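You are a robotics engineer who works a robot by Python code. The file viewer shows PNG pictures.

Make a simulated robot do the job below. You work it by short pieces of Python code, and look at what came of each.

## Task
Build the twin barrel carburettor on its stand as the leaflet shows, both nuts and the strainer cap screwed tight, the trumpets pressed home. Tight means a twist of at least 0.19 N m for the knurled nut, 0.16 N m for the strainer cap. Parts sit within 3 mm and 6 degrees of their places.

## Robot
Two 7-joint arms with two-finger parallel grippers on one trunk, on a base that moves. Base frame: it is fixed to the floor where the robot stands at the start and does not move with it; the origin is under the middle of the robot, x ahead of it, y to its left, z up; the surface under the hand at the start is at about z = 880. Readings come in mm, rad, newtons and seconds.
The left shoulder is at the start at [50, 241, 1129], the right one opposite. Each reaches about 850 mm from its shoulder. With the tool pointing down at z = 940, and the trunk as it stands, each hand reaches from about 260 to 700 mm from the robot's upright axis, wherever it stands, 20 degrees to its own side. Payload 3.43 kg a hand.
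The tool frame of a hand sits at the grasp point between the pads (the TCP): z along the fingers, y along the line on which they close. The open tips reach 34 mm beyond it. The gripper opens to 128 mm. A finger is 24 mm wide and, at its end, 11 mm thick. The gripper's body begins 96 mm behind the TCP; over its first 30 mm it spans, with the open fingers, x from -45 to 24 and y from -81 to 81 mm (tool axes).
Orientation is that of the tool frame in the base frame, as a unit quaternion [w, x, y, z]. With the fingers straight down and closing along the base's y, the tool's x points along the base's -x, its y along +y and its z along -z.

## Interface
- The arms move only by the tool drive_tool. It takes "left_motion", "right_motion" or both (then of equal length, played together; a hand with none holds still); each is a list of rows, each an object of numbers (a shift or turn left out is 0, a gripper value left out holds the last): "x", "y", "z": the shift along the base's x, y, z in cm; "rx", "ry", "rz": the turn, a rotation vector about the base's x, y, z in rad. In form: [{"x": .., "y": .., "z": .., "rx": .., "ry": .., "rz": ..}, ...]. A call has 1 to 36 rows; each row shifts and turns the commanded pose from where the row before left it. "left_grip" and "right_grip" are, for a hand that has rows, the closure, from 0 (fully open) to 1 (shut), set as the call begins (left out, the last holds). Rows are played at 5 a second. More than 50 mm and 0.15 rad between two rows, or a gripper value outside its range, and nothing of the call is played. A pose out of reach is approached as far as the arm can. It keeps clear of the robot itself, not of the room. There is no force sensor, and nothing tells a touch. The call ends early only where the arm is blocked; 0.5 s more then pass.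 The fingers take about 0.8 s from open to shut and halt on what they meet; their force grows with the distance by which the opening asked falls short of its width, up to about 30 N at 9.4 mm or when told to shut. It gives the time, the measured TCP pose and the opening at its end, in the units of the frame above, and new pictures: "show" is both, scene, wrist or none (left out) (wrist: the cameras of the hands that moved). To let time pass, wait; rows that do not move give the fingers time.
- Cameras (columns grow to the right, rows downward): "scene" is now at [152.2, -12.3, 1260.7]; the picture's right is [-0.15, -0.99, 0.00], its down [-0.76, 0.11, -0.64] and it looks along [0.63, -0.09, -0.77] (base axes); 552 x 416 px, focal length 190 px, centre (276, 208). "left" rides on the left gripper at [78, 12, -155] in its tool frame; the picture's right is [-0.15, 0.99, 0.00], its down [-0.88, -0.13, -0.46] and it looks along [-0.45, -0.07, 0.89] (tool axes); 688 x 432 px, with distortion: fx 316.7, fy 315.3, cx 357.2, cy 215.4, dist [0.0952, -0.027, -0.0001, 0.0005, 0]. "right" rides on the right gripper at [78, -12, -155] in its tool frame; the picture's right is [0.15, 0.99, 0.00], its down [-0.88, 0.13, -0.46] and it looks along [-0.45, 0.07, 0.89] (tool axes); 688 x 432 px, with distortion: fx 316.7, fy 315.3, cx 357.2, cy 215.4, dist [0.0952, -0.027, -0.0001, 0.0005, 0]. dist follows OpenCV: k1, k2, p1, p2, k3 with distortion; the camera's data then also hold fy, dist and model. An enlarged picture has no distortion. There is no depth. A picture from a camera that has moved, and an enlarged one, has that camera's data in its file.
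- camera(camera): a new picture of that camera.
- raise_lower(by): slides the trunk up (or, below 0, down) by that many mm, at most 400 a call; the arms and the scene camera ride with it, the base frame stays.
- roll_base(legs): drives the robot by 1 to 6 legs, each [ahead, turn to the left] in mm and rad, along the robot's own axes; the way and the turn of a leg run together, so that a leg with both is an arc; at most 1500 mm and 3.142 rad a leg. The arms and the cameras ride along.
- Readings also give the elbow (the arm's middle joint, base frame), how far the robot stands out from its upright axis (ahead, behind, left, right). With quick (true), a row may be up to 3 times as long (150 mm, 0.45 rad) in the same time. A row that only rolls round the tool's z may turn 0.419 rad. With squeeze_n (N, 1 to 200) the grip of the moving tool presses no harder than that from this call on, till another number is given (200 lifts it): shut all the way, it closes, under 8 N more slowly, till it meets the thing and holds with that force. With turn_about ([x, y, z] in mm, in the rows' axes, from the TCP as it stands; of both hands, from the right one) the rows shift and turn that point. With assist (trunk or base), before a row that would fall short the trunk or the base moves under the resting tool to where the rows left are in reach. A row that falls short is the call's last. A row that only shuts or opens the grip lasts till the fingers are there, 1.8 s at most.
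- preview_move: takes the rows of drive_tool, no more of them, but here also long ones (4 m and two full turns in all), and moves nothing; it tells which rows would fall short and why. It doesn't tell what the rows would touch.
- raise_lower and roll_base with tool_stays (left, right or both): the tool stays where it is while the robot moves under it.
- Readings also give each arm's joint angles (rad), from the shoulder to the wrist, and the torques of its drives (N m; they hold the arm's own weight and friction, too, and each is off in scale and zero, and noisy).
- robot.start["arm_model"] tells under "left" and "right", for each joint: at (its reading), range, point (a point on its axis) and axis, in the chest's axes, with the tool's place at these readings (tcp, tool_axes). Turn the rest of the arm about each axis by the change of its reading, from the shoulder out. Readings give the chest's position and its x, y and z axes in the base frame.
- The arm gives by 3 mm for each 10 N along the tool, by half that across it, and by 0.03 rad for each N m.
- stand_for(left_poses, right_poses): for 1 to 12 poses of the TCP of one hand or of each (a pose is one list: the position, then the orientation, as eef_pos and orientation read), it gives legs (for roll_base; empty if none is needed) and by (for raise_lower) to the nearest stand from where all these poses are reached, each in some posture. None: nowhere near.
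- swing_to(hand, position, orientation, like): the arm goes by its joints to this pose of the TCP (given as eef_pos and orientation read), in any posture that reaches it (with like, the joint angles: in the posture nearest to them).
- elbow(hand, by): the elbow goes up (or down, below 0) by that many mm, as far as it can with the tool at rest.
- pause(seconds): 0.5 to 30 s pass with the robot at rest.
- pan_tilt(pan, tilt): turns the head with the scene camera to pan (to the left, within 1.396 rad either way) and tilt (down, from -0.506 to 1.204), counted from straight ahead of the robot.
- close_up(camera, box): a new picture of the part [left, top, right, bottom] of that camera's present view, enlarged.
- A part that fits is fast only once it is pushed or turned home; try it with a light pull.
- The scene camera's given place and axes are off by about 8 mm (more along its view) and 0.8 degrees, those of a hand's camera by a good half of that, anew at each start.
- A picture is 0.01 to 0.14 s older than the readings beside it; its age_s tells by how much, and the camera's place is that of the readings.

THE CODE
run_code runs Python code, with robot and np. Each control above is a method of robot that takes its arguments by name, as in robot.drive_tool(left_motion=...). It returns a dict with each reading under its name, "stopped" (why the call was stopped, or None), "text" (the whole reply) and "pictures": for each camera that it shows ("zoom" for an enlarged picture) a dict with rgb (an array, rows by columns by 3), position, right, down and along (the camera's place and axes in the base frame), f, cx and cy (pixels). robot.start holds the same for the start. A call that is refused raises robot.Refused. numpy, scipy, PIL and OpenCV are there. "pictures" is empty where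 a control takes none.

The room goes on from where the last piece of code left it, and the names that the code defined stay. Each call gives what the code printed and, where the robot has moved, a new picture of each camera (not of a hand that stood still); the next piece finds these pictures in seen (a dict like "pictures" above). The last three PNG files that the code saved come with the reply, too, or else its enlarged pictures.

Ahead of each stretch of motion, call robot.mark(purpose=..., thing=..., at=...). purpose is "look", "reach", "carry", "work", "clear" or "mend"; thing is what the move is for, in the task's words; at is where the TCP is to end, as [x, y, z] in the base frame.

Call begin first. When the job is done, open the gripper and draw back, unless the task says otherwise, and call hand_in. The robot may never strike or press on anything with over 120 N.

Request:
begin()

```text
The code runs in /workdir/runs/start0.
t: 0.0
left_eef_pos: [429.6, 98.6, 1236.8]
left_orientation: [0.0, 0.0, 1.0, 0.0]
left_grip_width: 127.9
left_joint angles: [2.32, 0.302, -1.593, 1.168, -0.951, 2.011, -2.142]
left_joint torques: [8.1, 0.6, 4.78, -1.6, 0.05, -0.07, 0.07]
left_elbow: [270.3, 311.2, 1334.5]
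right_eef_pos: [379.2, -226.0, 1181.8]
right_orientation: [0.001, 0.001, 1.0, 0.0]
right_grip_width: 127.7
right_joint angles: [-0.389, 2.473, 0.92, 1.677, 2.426, -1.719, 0.768]
right_joint torques: [8.79, 2.73, 4.58, -4.53, -0.15, -0.03, -0.06]
right_elbow: [161.4, -420.4, 1356.5]
trunk travel left (down, up): [-300.0, 101.0]
robot x, y, heading: [2.5, -2.0, 0.003]
stands out: [476.0, 280.0, 378.0, 495.0]
chest position: [0.2, 0.6, 1129.5]
chest axes: [[1.0, 0.0, 0.0], [0.0, 1.0, 0.0], [0.0, 0.0, 1.0]]
head pan, tilt: [-0.148, 0.883]
at 0 s; pictures: scene, right, left
```

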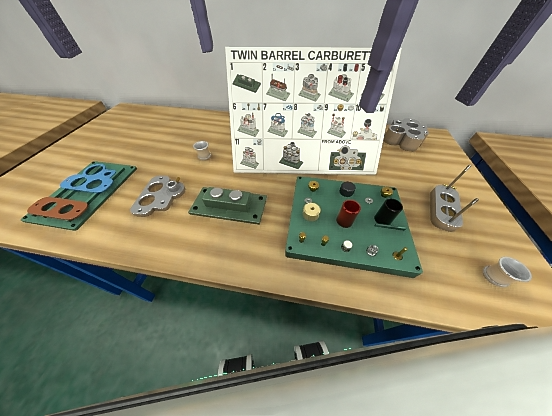

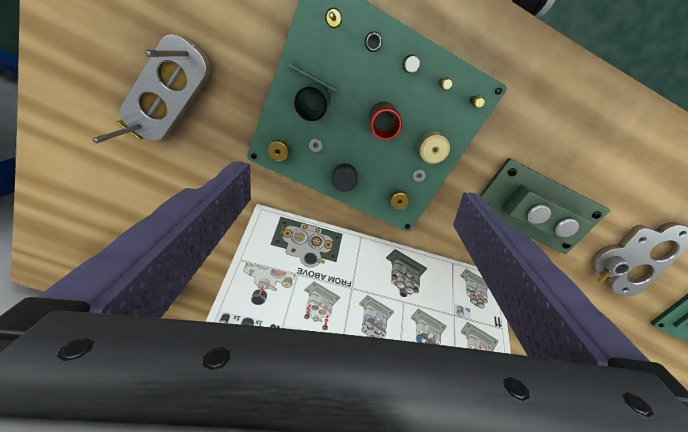

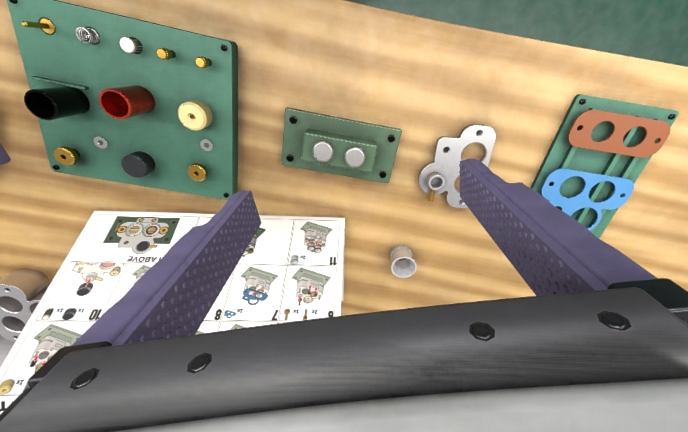

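```python
from PIL import Image
print(robot.start.keys())
print(robot.start['arm_model'])
def sv(p,name):
    Image.fromarray(p['rgb']).save(name)
r=robot.close_up(camera='scene',box=[220,40,405,180])
print(r['text']); z=r['pictures']['zoom']; print(z['rgb'].shape,{k:v for k,v in z.items() if k!='rgb'})
```

```text
dict_keys(['stopped', 'text', 't', 'left_eef_pos', 'left_orientation', 'left_grip_width', 'left_joint angles', 'left_joint torques', 'left_elbow', 'right_eef_pos', 'right_orientation', 'right_grip_width', 'right_joint angles', 'right_joint torques', 'right_elbow', 'trunk travel left (down, up)', 'robot x, y, heading', 'stands out', 'chest position', 'chest axes', 'head pan, tilt', 'pictures', 'arm_model'])
{'left': {'at': [2.31989, 0.30229, -1.59436, 1.1671, -0.95173, 2.00992, -2.14152], 'range': [[-1.15192, 2.96706], [-0.40143, 2.56563], [-2.56563, 2.56563], [0.03491, 2.51327], [-2.86234, 2.86234], [-2.00713, 2.00713], [-3.00197, 3.00197]], 'point': [[50.0, 176.7, 0.0], [50.0, 241.1, 0.0], [115.0, 268.8, 60.5], [271.4, 314.4, 205.3], [329.4, 254.3, 256.7], [429.3, 99.1, 343.6], [429.4, 99.1, 288.6]], 'axis': [[0.0, -1.0, 0.0], [-0.681, 0.0, 0.7323], [-0.699, -0.2978, -0.6501], [0.6757, 0.0224, -0.7368], [-0.4898, 0.7607, -0.426], [0.8408, 0.5413, 0.0], [-0.0005, 0.0008, 1.0]], 'slides': [False, False, False, False, False, False, False], 'tcp': [429.4, 98.9, 107.6], 'tool_axes': [[-1.0, -0.0014, -0.0005], [-0.0014, 1.0, -0.0008], [0.0005, -0.0008, -1.0]]}, 'right': {'at': [-0.38938, 2.47366, 0.91979, 1.67656, 2.42513, -1.71845, 0.76864], 'range': [[-1.15192, 2.96706], [-0.40143, 2.56563], [-2.56563, 2.56563], [0.03491, 2.51327], [-2.86234, 2.86234], [-2.00713, 2.00713], [-3.00197, 3.00197]], 'point': [[50.0, -176.8, 0.0], [50.0, -241.2, 0.0], [77.7, -298.7, 67.6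], [157.3, -420.7, 229.7], [233.2, -365.8, 258.8], [378.4, -225.7, 289.0], [378.5, -225.7, 234.0]], 'axis': [[0.0, -1.0, 0.0], [-0.9252, 0.0, 0.3796], [0.298, -0.6193, 0.7264], [-0.5935, 0.4758, 0.6492], [0.712, 0.6864, 0.1478], [0.694, -0.7199, 0.0004], [0.0008, 0.0003, -1.0]], 'slides': [False, False, False, False, False, False, False], 'tcp': [378.6, -225.7, 53.0], 'tool_axes': [[-1.0, 0.0016, -0.0008], [0.0016, 1.0, 0.0003], [0.0008, 0.0003, -1.0]]}}
2.97 times; it has an f, cx and cy of its own
(416, 552, 3) {'position': array([ 152.2,  -12.3, 1260.7]), 'right': array([-0.1483, -0.9889,  0.    ]), 'down': array([-0.764 ,  0.1146, -0.635 ]), 'along': array([ 0.628 , -0.0942, -0.7725]), 'f': 564.1, 'cx': 167.5, 'cy': 499.2, 'age_s': 0.034}
at 0 s; pictures: 002_zoom.png
```

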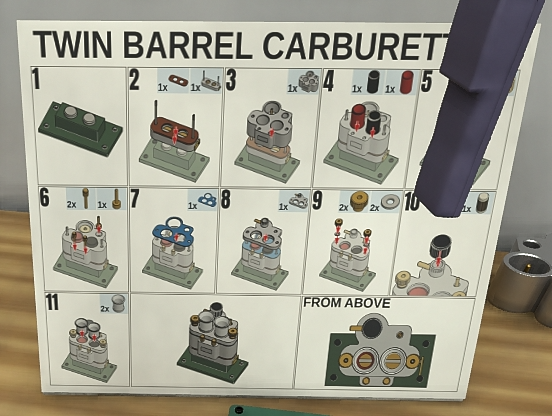

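```python
def zoom(cam,box,name=None,scale=2):
    r=robot.close_up(camera=cam,box=[float(b) for b in box])
    z=r['pictures']['zoom']
    if name:
        im=Image.fromarray(z['rgb'])
        im=im.resize((int(im.width*scale),int(im.height*scale)),Image.LANCZOS); im.save(name)
    return z
zoom('scene',[228,60,298,106],'a.png')
zoom('scene',[292,60,362,106],'b.png')
zoom('scene',[228,100,298,140],'c.png')
```

```text
at 0 s; pictures: a.png, b.png, c.png
```

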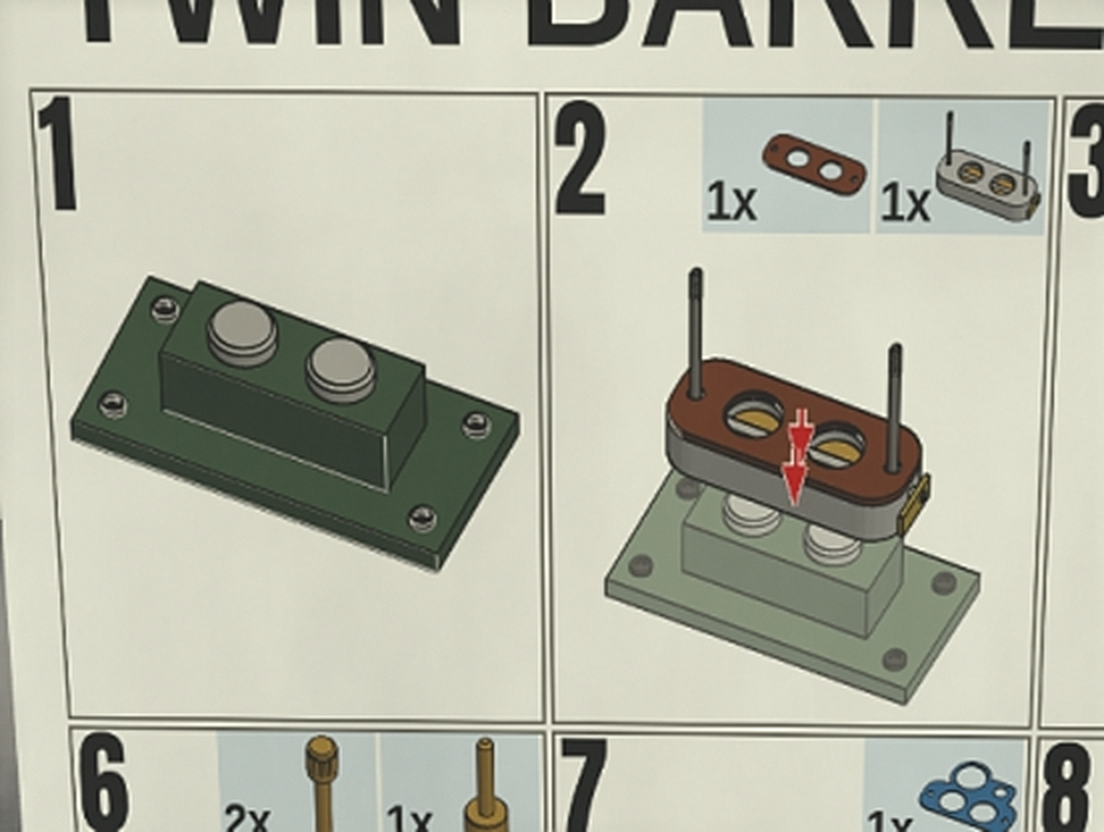

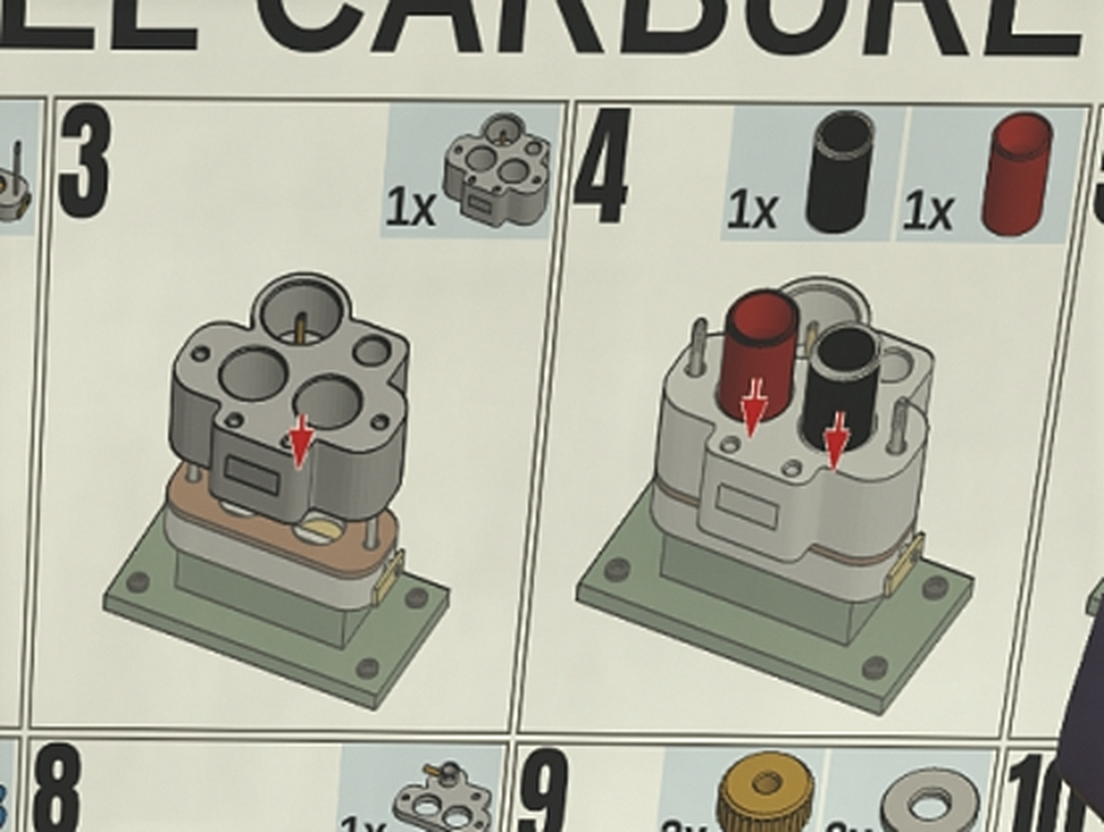

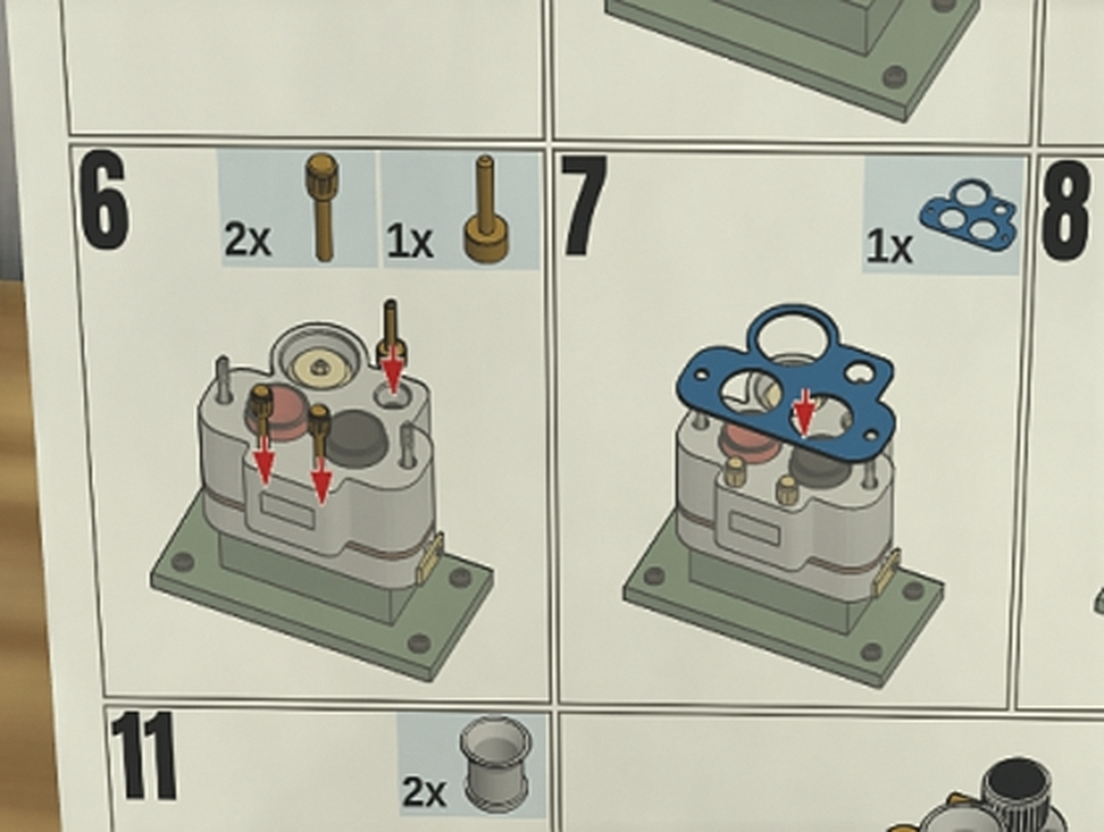

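```python
zoom('scene',[288,100,358,140],'a.png')
zoom('scene',[330,100,400,140],'b.png')
zoom('scene',[228,136,322,176],'c.png')
```

```text
at 0 s; pictures: a.png, b.png, c.png
```

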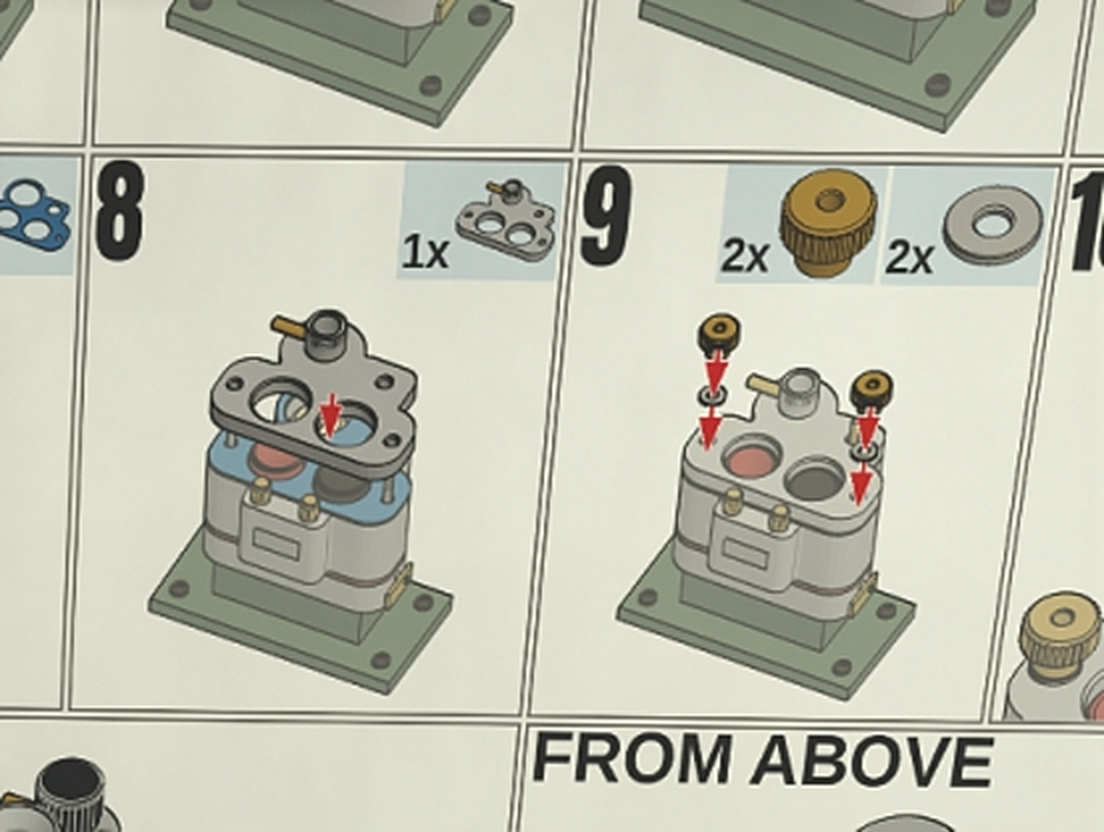

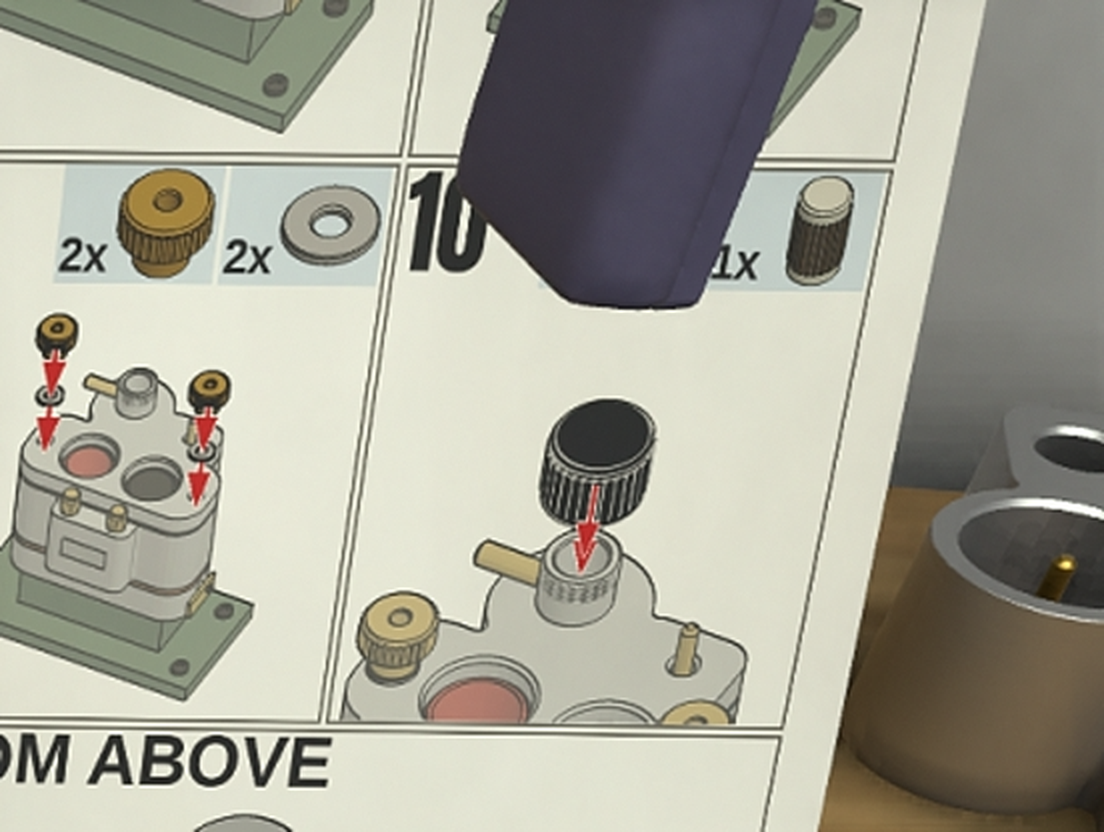

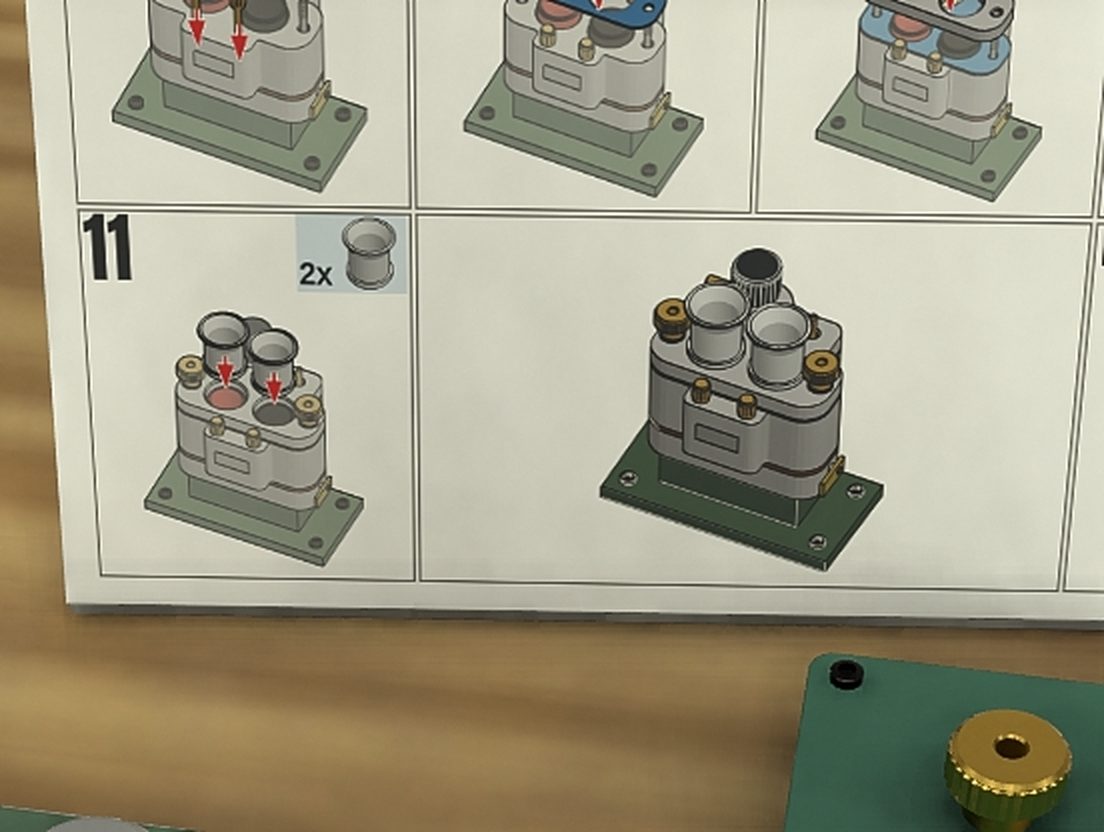

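```python
zoom('scene',[320,136,385,176],'a.png')
z=zoom('left',[0,270,130,400]); Image.fromarray(z['rgb'][::-1,::-1]).resize((1376,864),Image.LANCZOS).save('b.png')
z=zoom('right',[205,200,365,335]); Image.fromarray(z['rgb'][::-1,::-1]).resize((1376,864),Image.LANCZOS).save('c.png')
```

```text
at 0 s; pictures: a.png, b.png, c.png
```

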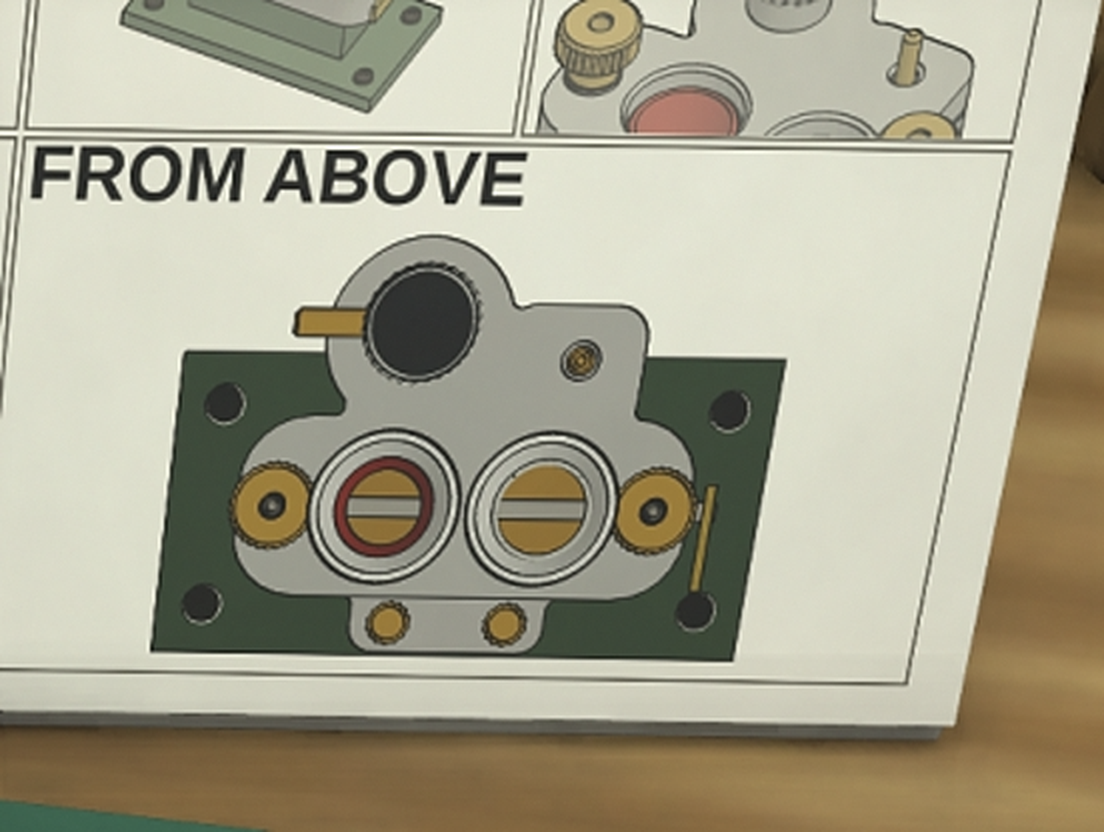

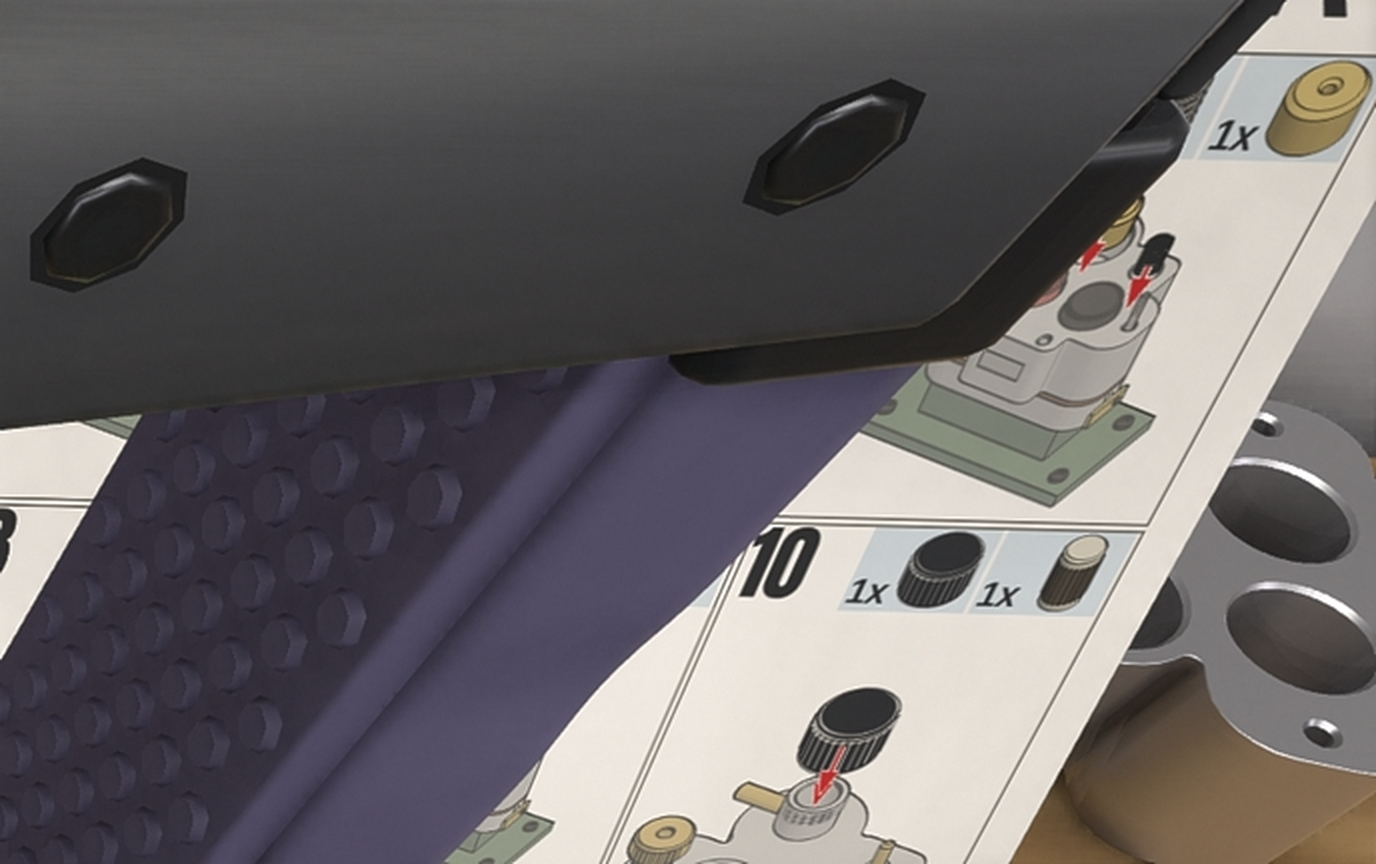

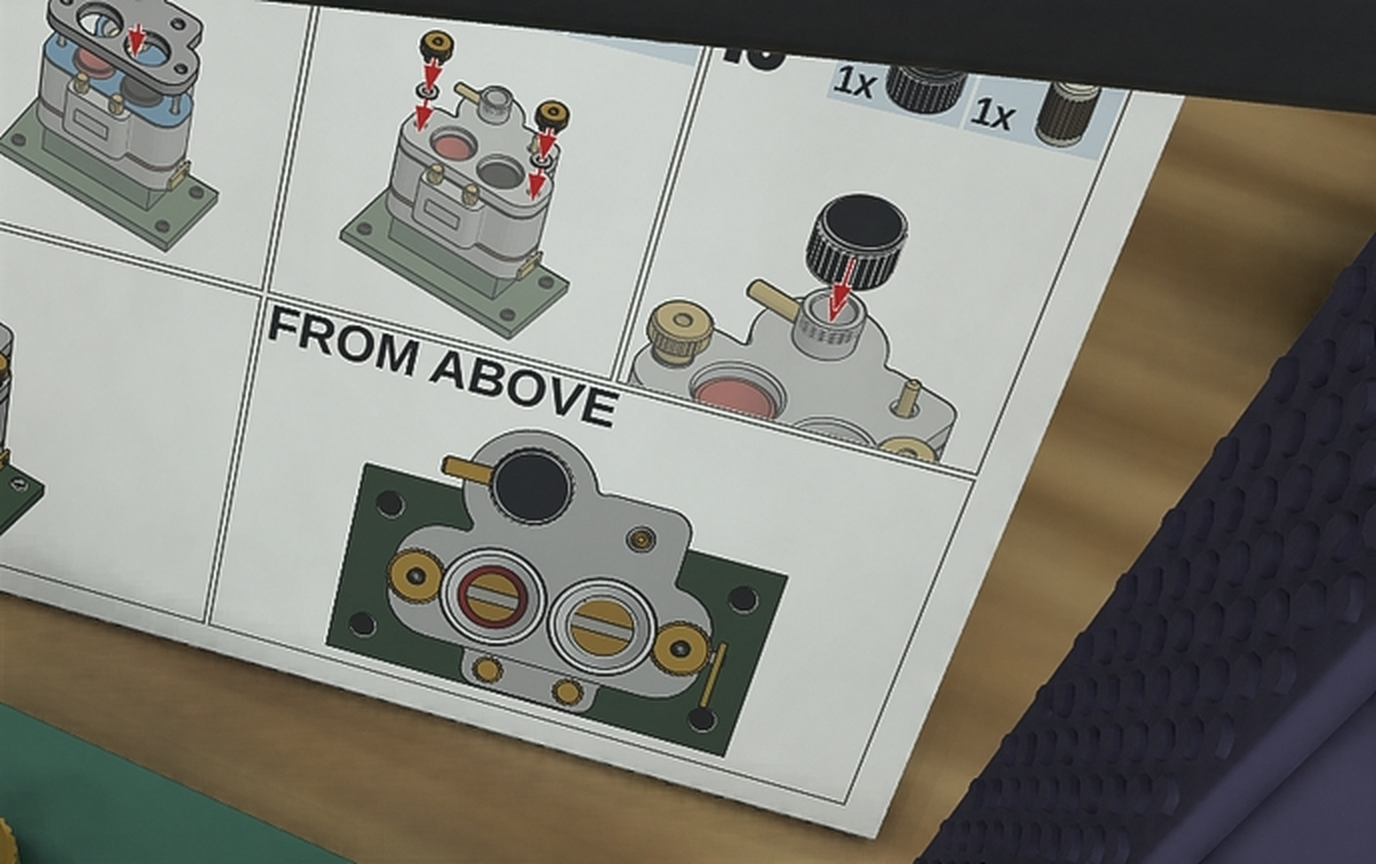

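```python
zoom('scene',[280,170,425,280],'a.png')
zoom('scene',[15,140,205,235],'b.png')
zoom('scene',[375,105,545,295],'c.png')
```

```text
at 0 s; pictures: a.png, b.png, c.png
```

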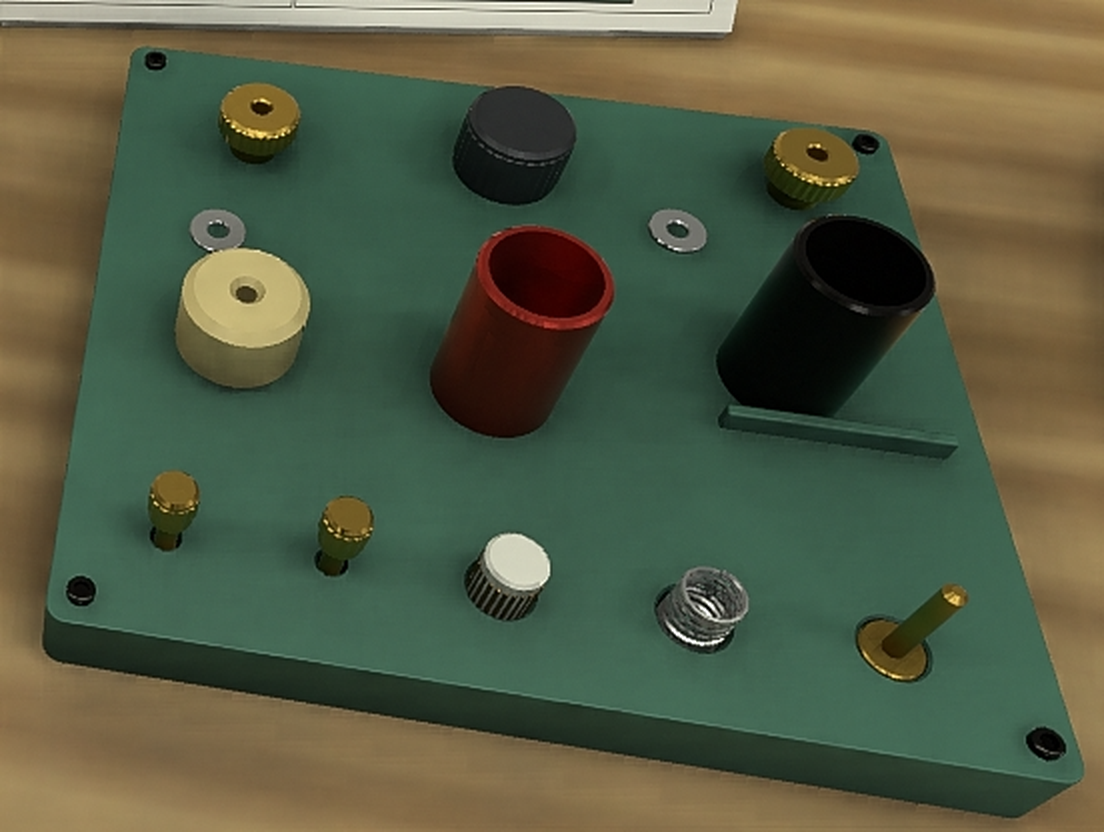

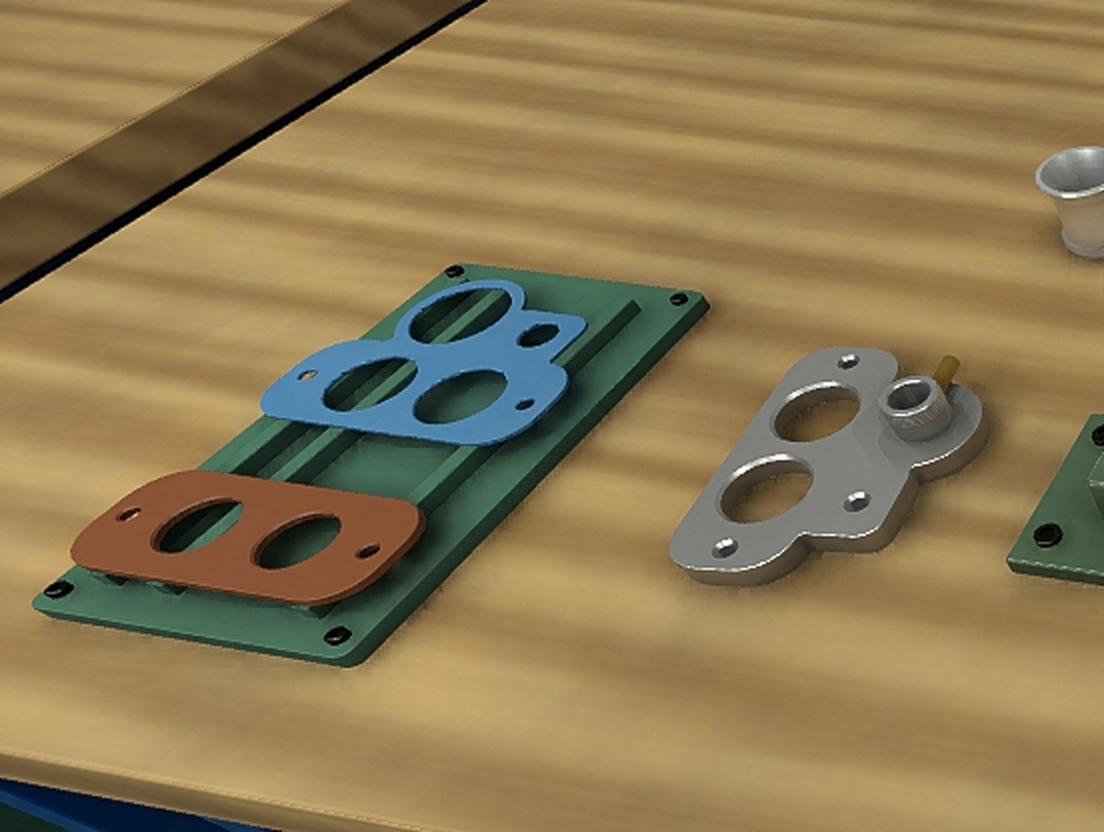

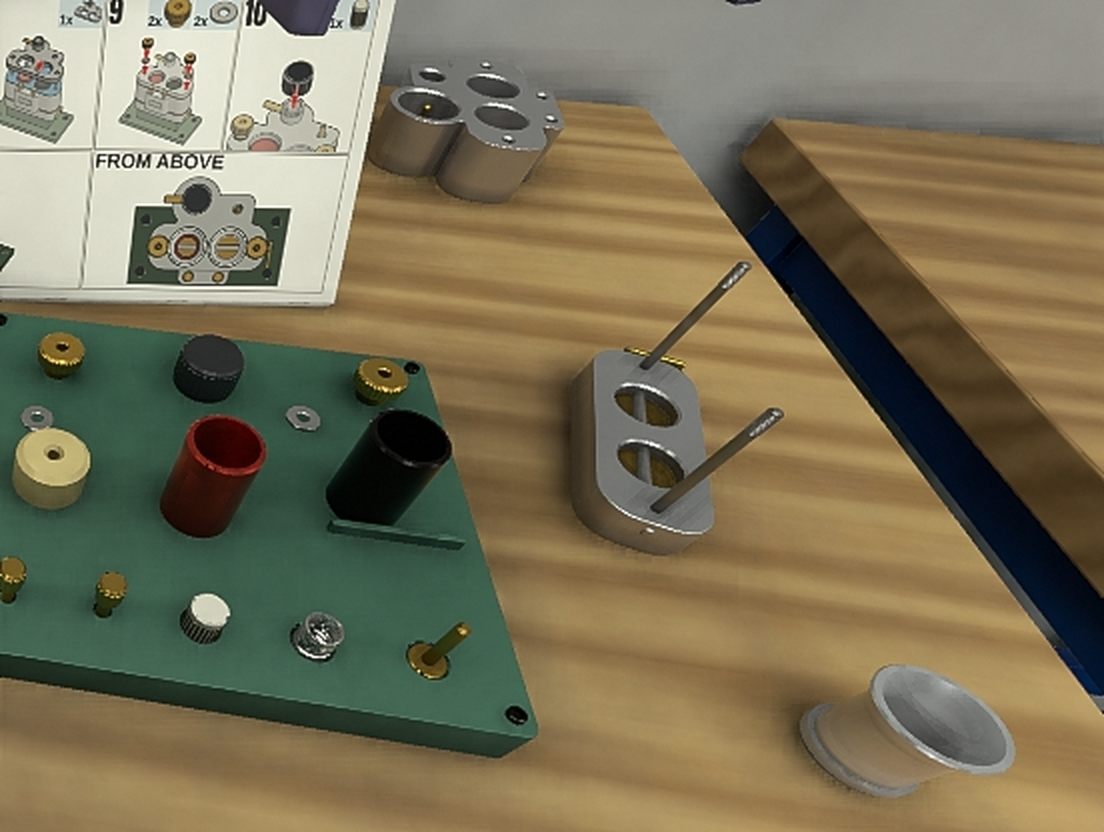

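```python
zoom('right',[240,0,520,235],'a.png')
zoom('left',[0,0,250,200],'b.png')
zoom('left',[400,80,688,260],'c.png')
```

```text
at 0 s; pictures: a.png, b.png, c.png
```

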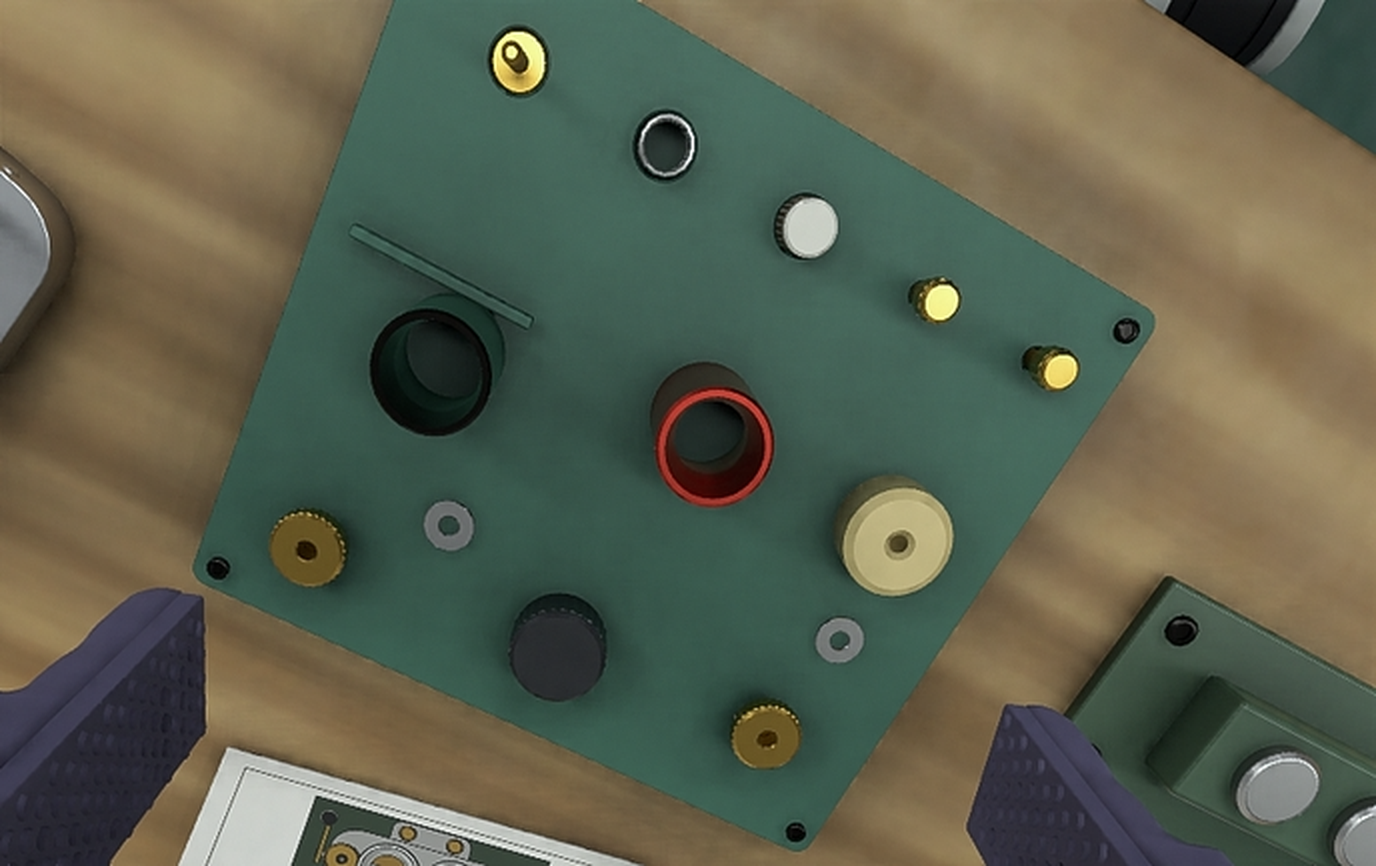

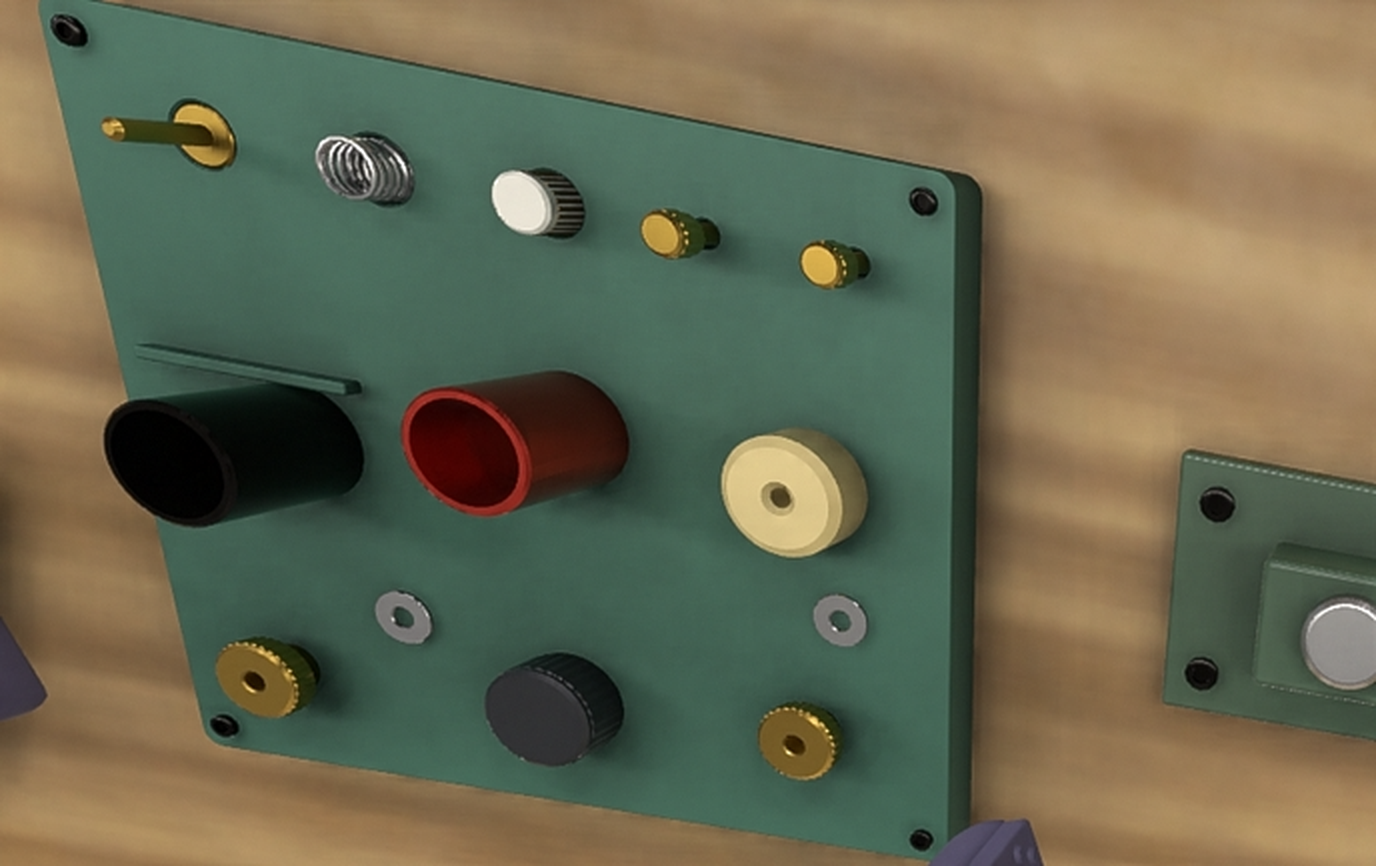

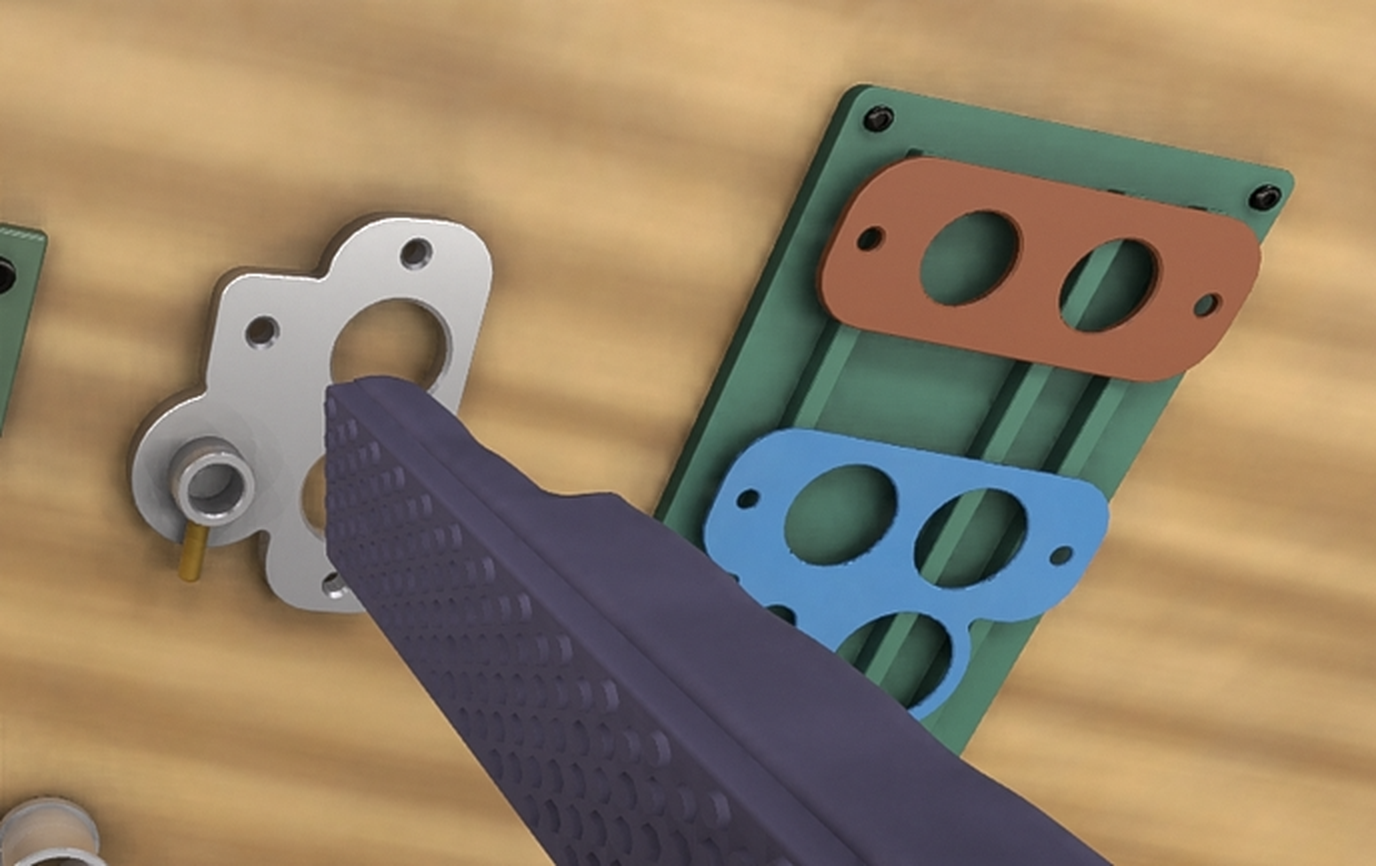

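```python
import cv2, pickle, time, json
from scipy.spatial.transform import Rotation as Rot
from scipy.optimize import least_squares
from scipy import ndimage as ndi
np.set_printoptions(precision=2,suppress=True,linewidth=160)
S=robot.start
for c in ['scene','left','right']:
    print(c,{k:v for k,v in S['pictures'][c].items() if k!='rgb'})
def ray0(p,u,v):
    if 'dist' in p:
        K=np.array([[p['f'],0,p['cx']],[0,p['fy'],p['cy']],[0,0,1]])
        x,y=cv2.undistortPoints(np.array([[[u,v]]],float),K,np.array(p['dist'],float))[0,0]
    else:
        x=(u-p['cx'])/p['f']; y=(v-p['cy'])/p['f']
    d=x*np.array(p['right'])+y*np.array(p['down'])+np.array(p['along'])
    return np.array(p['position'],float),d/np.linalg.norm(d)
def tri(rays):
    A=np.zeros((3,3));b=np.zeros(3)
    for o,d in rays:
        M=np.eye(3)-np.outer(d,d);A+=M;b+=M@o
    X=np.linalg.solve(A,b)
    return X,[np.linalg.norm(np.cross(X-o,d)) for o,d in rays]
def onz(r,z):
    o,d=r; return o+d*(z-o[2])/d[2]
P=S['pictures']
pts={'tray_FL':{'scene':(300,178),'right':(408,226),'left':(227,194)},
'tray_FR':{'scene':(394,189),'right':(253,156),'left':(55,168)},
'tray_NL':{'scene':(290,250),'right':(499,91),'left':(227,47)},
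'st_NR':{'scene':(255,216),'right':(512,172),'left':(293,120)},
'st_NL':{'scene':(195,208),'right':(596,214),'left':(391,138)},
'bossR':{'scene':(236,193),'right':(539,214),'left':(323,152)},
'bossL':{'scene':(216,191),'right':(567,227),'left':(355,157)},
}
for n,o in pts.items():
    X,e=tri([ray0(P[c],*uv) for c,uv in o.items()]); print(n,X,np.array(e))
for n,uv in {'thr':(446,212),'body':(405,143),'trumpR':(497,277),'trumpL':(204,156),'cover':(157,198),'brown':(57,210),'blue':(88,182),'leafL':(233,174),'leafR':(377,175),'edge1':(0,246),'edge2':(440,331)}.items():
    print(n,onz(ray0(P['scene'],*uv),880))
t=time.time(); z=zoom('scene',[200,180,292,249]); print(time.time()-t,z['f'])
```

```text
scene {'position': array([ 152.2,  -12.3, 1260.7]), 'right': array([-0.15, -0.99,  0.  ]), 'down': array([-0.76,  0.11, -0.64]), 'along': array([ 0.63, -0.09, -0.77]), 'f': 189.9, 'cx': 276.0, 'cy': 208.0, 'age_s': 0.034}
left {'position': array([ 351.1,  111.6, 1389.9]), 'right': array([0.14, 0.99, 0.  ]), 'down': array([ 0.88, -0.13,  0.46]), 'along': array([ 0.45, -0.07, -0.89]), 'f': 316.7, 'cx': 357.2, 'cy': 215.4, 'fy': 315.3, 'dist': array([ 0.1 , -0.03, -0.  ,  0.  ,  0.  ]), 'model': 'radial', 'age_s': 0.015}
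right {'position': array([ 302. , -237.6, 1338.1]), 'right': array([-0.15,  0.99,  0.  ]), 'down': array([0.88, 0.13, 0.46]), 'along': array([ 0.45,  0.07, -0.89]), 'f': 316.7, 'cx': 357.2, 'cy': 215.4, 'fy': 315.3, 'dist': array([ 0.1 , -0.03, -0.  ,  0.  ,  0.  ]), 'model': 'radial', 'age_s': 0.041}
tray_FL [ 522.96 -128.1   917.28] [5.13 0.92 4.37]
tray_FR [ 448.44 -358.69  915.34] [3.09 0.81 3.01]
tray_NL [323.83 -60.26 910.65] [6.33 2.38 4.87]
st_NR [425.45   1.03 901.91] [4.55 2.53 3.72]
st_NL [472.38 143.6  901.97] [3.81 2.69 2.91]
bossR [469.72  39.68 938.56] [5.87 3.09 4.87]
bossL [483.81  85.29 938.34] [4.82 2.93 3.95]
thr [ 384.31 -485.61  880.  ]
body [ 693.11 -564.47  880.  ]
trumpR [ 219.68 -468.97  880.  ]
trumpL [720.39 146.28 880.  ]
cover [544.28 255.28 880.  ]
brown [538.66 499.47 880.  ]
blue [640.55 470.33 880.  ]
leafL [613.55  50.8  880.  ]
leafR [ 544.25 -380.3   880.  ]
edge1 [444.49 565.79 880.  ]
edge2 [ 153.83 -293.37  880.  ]
1.0143404006958008 1139.1
at 0 s; pictures: 018_zoom.png
```

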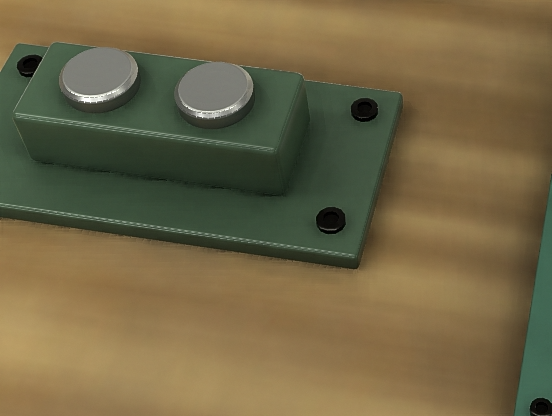

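```python
np.set_printoptions(precision=4,suppress=True,linewidth=170)
for k in ['left_eef_pos','left_orientation','right_eef_pos','right_orientation','right_joint angles','robot x, y, heading','chest position','chest axes']: print(k,repr(S[k]))
for c in ['left','right','scene']:
    print({k:v for k,v in S['pictures'][c].items() if k!='rgb'})
r=robot.camera(camera='right'); print(r.keys()); print(r['text']); print({k:v for k,v in r['pictures']['right'].items() if k!='rgb'})
r=robot.close_up(camera='right',box=[480,60,595,132]); print(r.keys()); print({k:v for k,v in r['pictures']['zoom'].items() if k!='rgb'})
try:
    r=robot.close_up(camera='right',box=[480,-30,595,42]); print({k:v for k,v in r['pictures']['zoom'].items() if k!='rgb'})
except Exception as e: print(e)
print([m for m in dir(robot) if not m.startswith('_')])
```

```text
left_eef_pos [429.6, 98.6, 1236.8]
left_orientation [0.0, 0.0, 1.0, 0.0]
right_eef_pos [379.2, -226.0, 1181.8]
right_orientation [0.001, 0.001, 1.0, 0.0]
right_joint angles [-0.389, 2.473, 0.92, 1.677, 2.426, -1.719, 0.768]
robot x, y, heading [2.5, -2.0, 0.003]
chest position [0.2, 0.6, 1129.5]
chest axes [[1.0, 0.0, 0.0], [0.0, 1.0, 0.0], [0.0, 0.0, 1.0]]
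{'position': array([ 351.1,  111.6, 1389.9]), 'right': array([0.1441, 0.9895, 0.0006]), 'down': array([ 0.8807, -0.1285,  0.4559]), 'along': array([ 0.4512, -0.0652, -0.8901]), 'f': 316.7, 'cx': 357.2, 'cy': 215.4, 'fy': 315.3, 'dist': array([ 0.0952, -0.027 , -0.0001,  0.0005,  0.    ]), 'model': 'radial', 'age_s': 0.015}
{'position': array([ 302. , -237.6, 1338.1]), 'right': array([-0.1456,  0.9894,  0.0001]), 'down': array([0.8801, 0.1294, 0.4568]), 'along': array([ 0.452 ,  0.0666, -0.8895]), 'f': 316.7, 'cx': 357.2, 'cy': 215.4, 'fy': 315.3, 'dist': array([ 0.0952, -0.027 , -0.0001,  0.0005,  0.    ]), 'model': 'radial', 'age_s': 0.041}
{'position': array([ 152.2,  -12.3, 1260.7]), 'right': array([-0.1483, -0.9889,  0.    ]), 'down': array([-0.764 ,  0.1146, -0.635 ]), 'along': array([ 0.628 , -0.0942, -0.7725]), 'f': 189.9, 'cx': 276.0, 'cy': 208.0, 'age_s': 0.034}
dict_keys(['stopped', 'text', 'taken', 'pictures'])
taken
{'position': array([ 302. , -237.6, 1338.1]), 'right': array([-0.1456,  0.9894,  0.0001]), 'down': array([0.8801, 0.1294, 0.4568]), 'along': array([ 0.452 ,  0.0666, -0.8895]), 'f': 316.7, 'cx': 357.2, 'cy': 215.4, 'fy': 315.3, 'dist': array([ 0.0952, -0.027 , -0.0001,  0.0005,  0.    ]), 'model': 'radial', 'age_s': 0.041}
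dict_keys(['stopped', 'text', '6.08 times; it has an f, cx and cy of its own', 'pictures'])
{'position': array([ 302. , -237.6, 1338.1]), 'right': array([-0.1456,  0.9894,  0.0001]), 'down': array([0.8801, 0.1294, 0.4568]), 'along': array([ 0.452 ,  0.0666, -0.8895]), 'f': 1926.5, 'cx': -708.2, 'cy': 919.9, 'age_s': 0.041}
-30 is not a number from 0 to 432
['Refused', 'start']
at 0 s; pictures: 020_zoom.png
```

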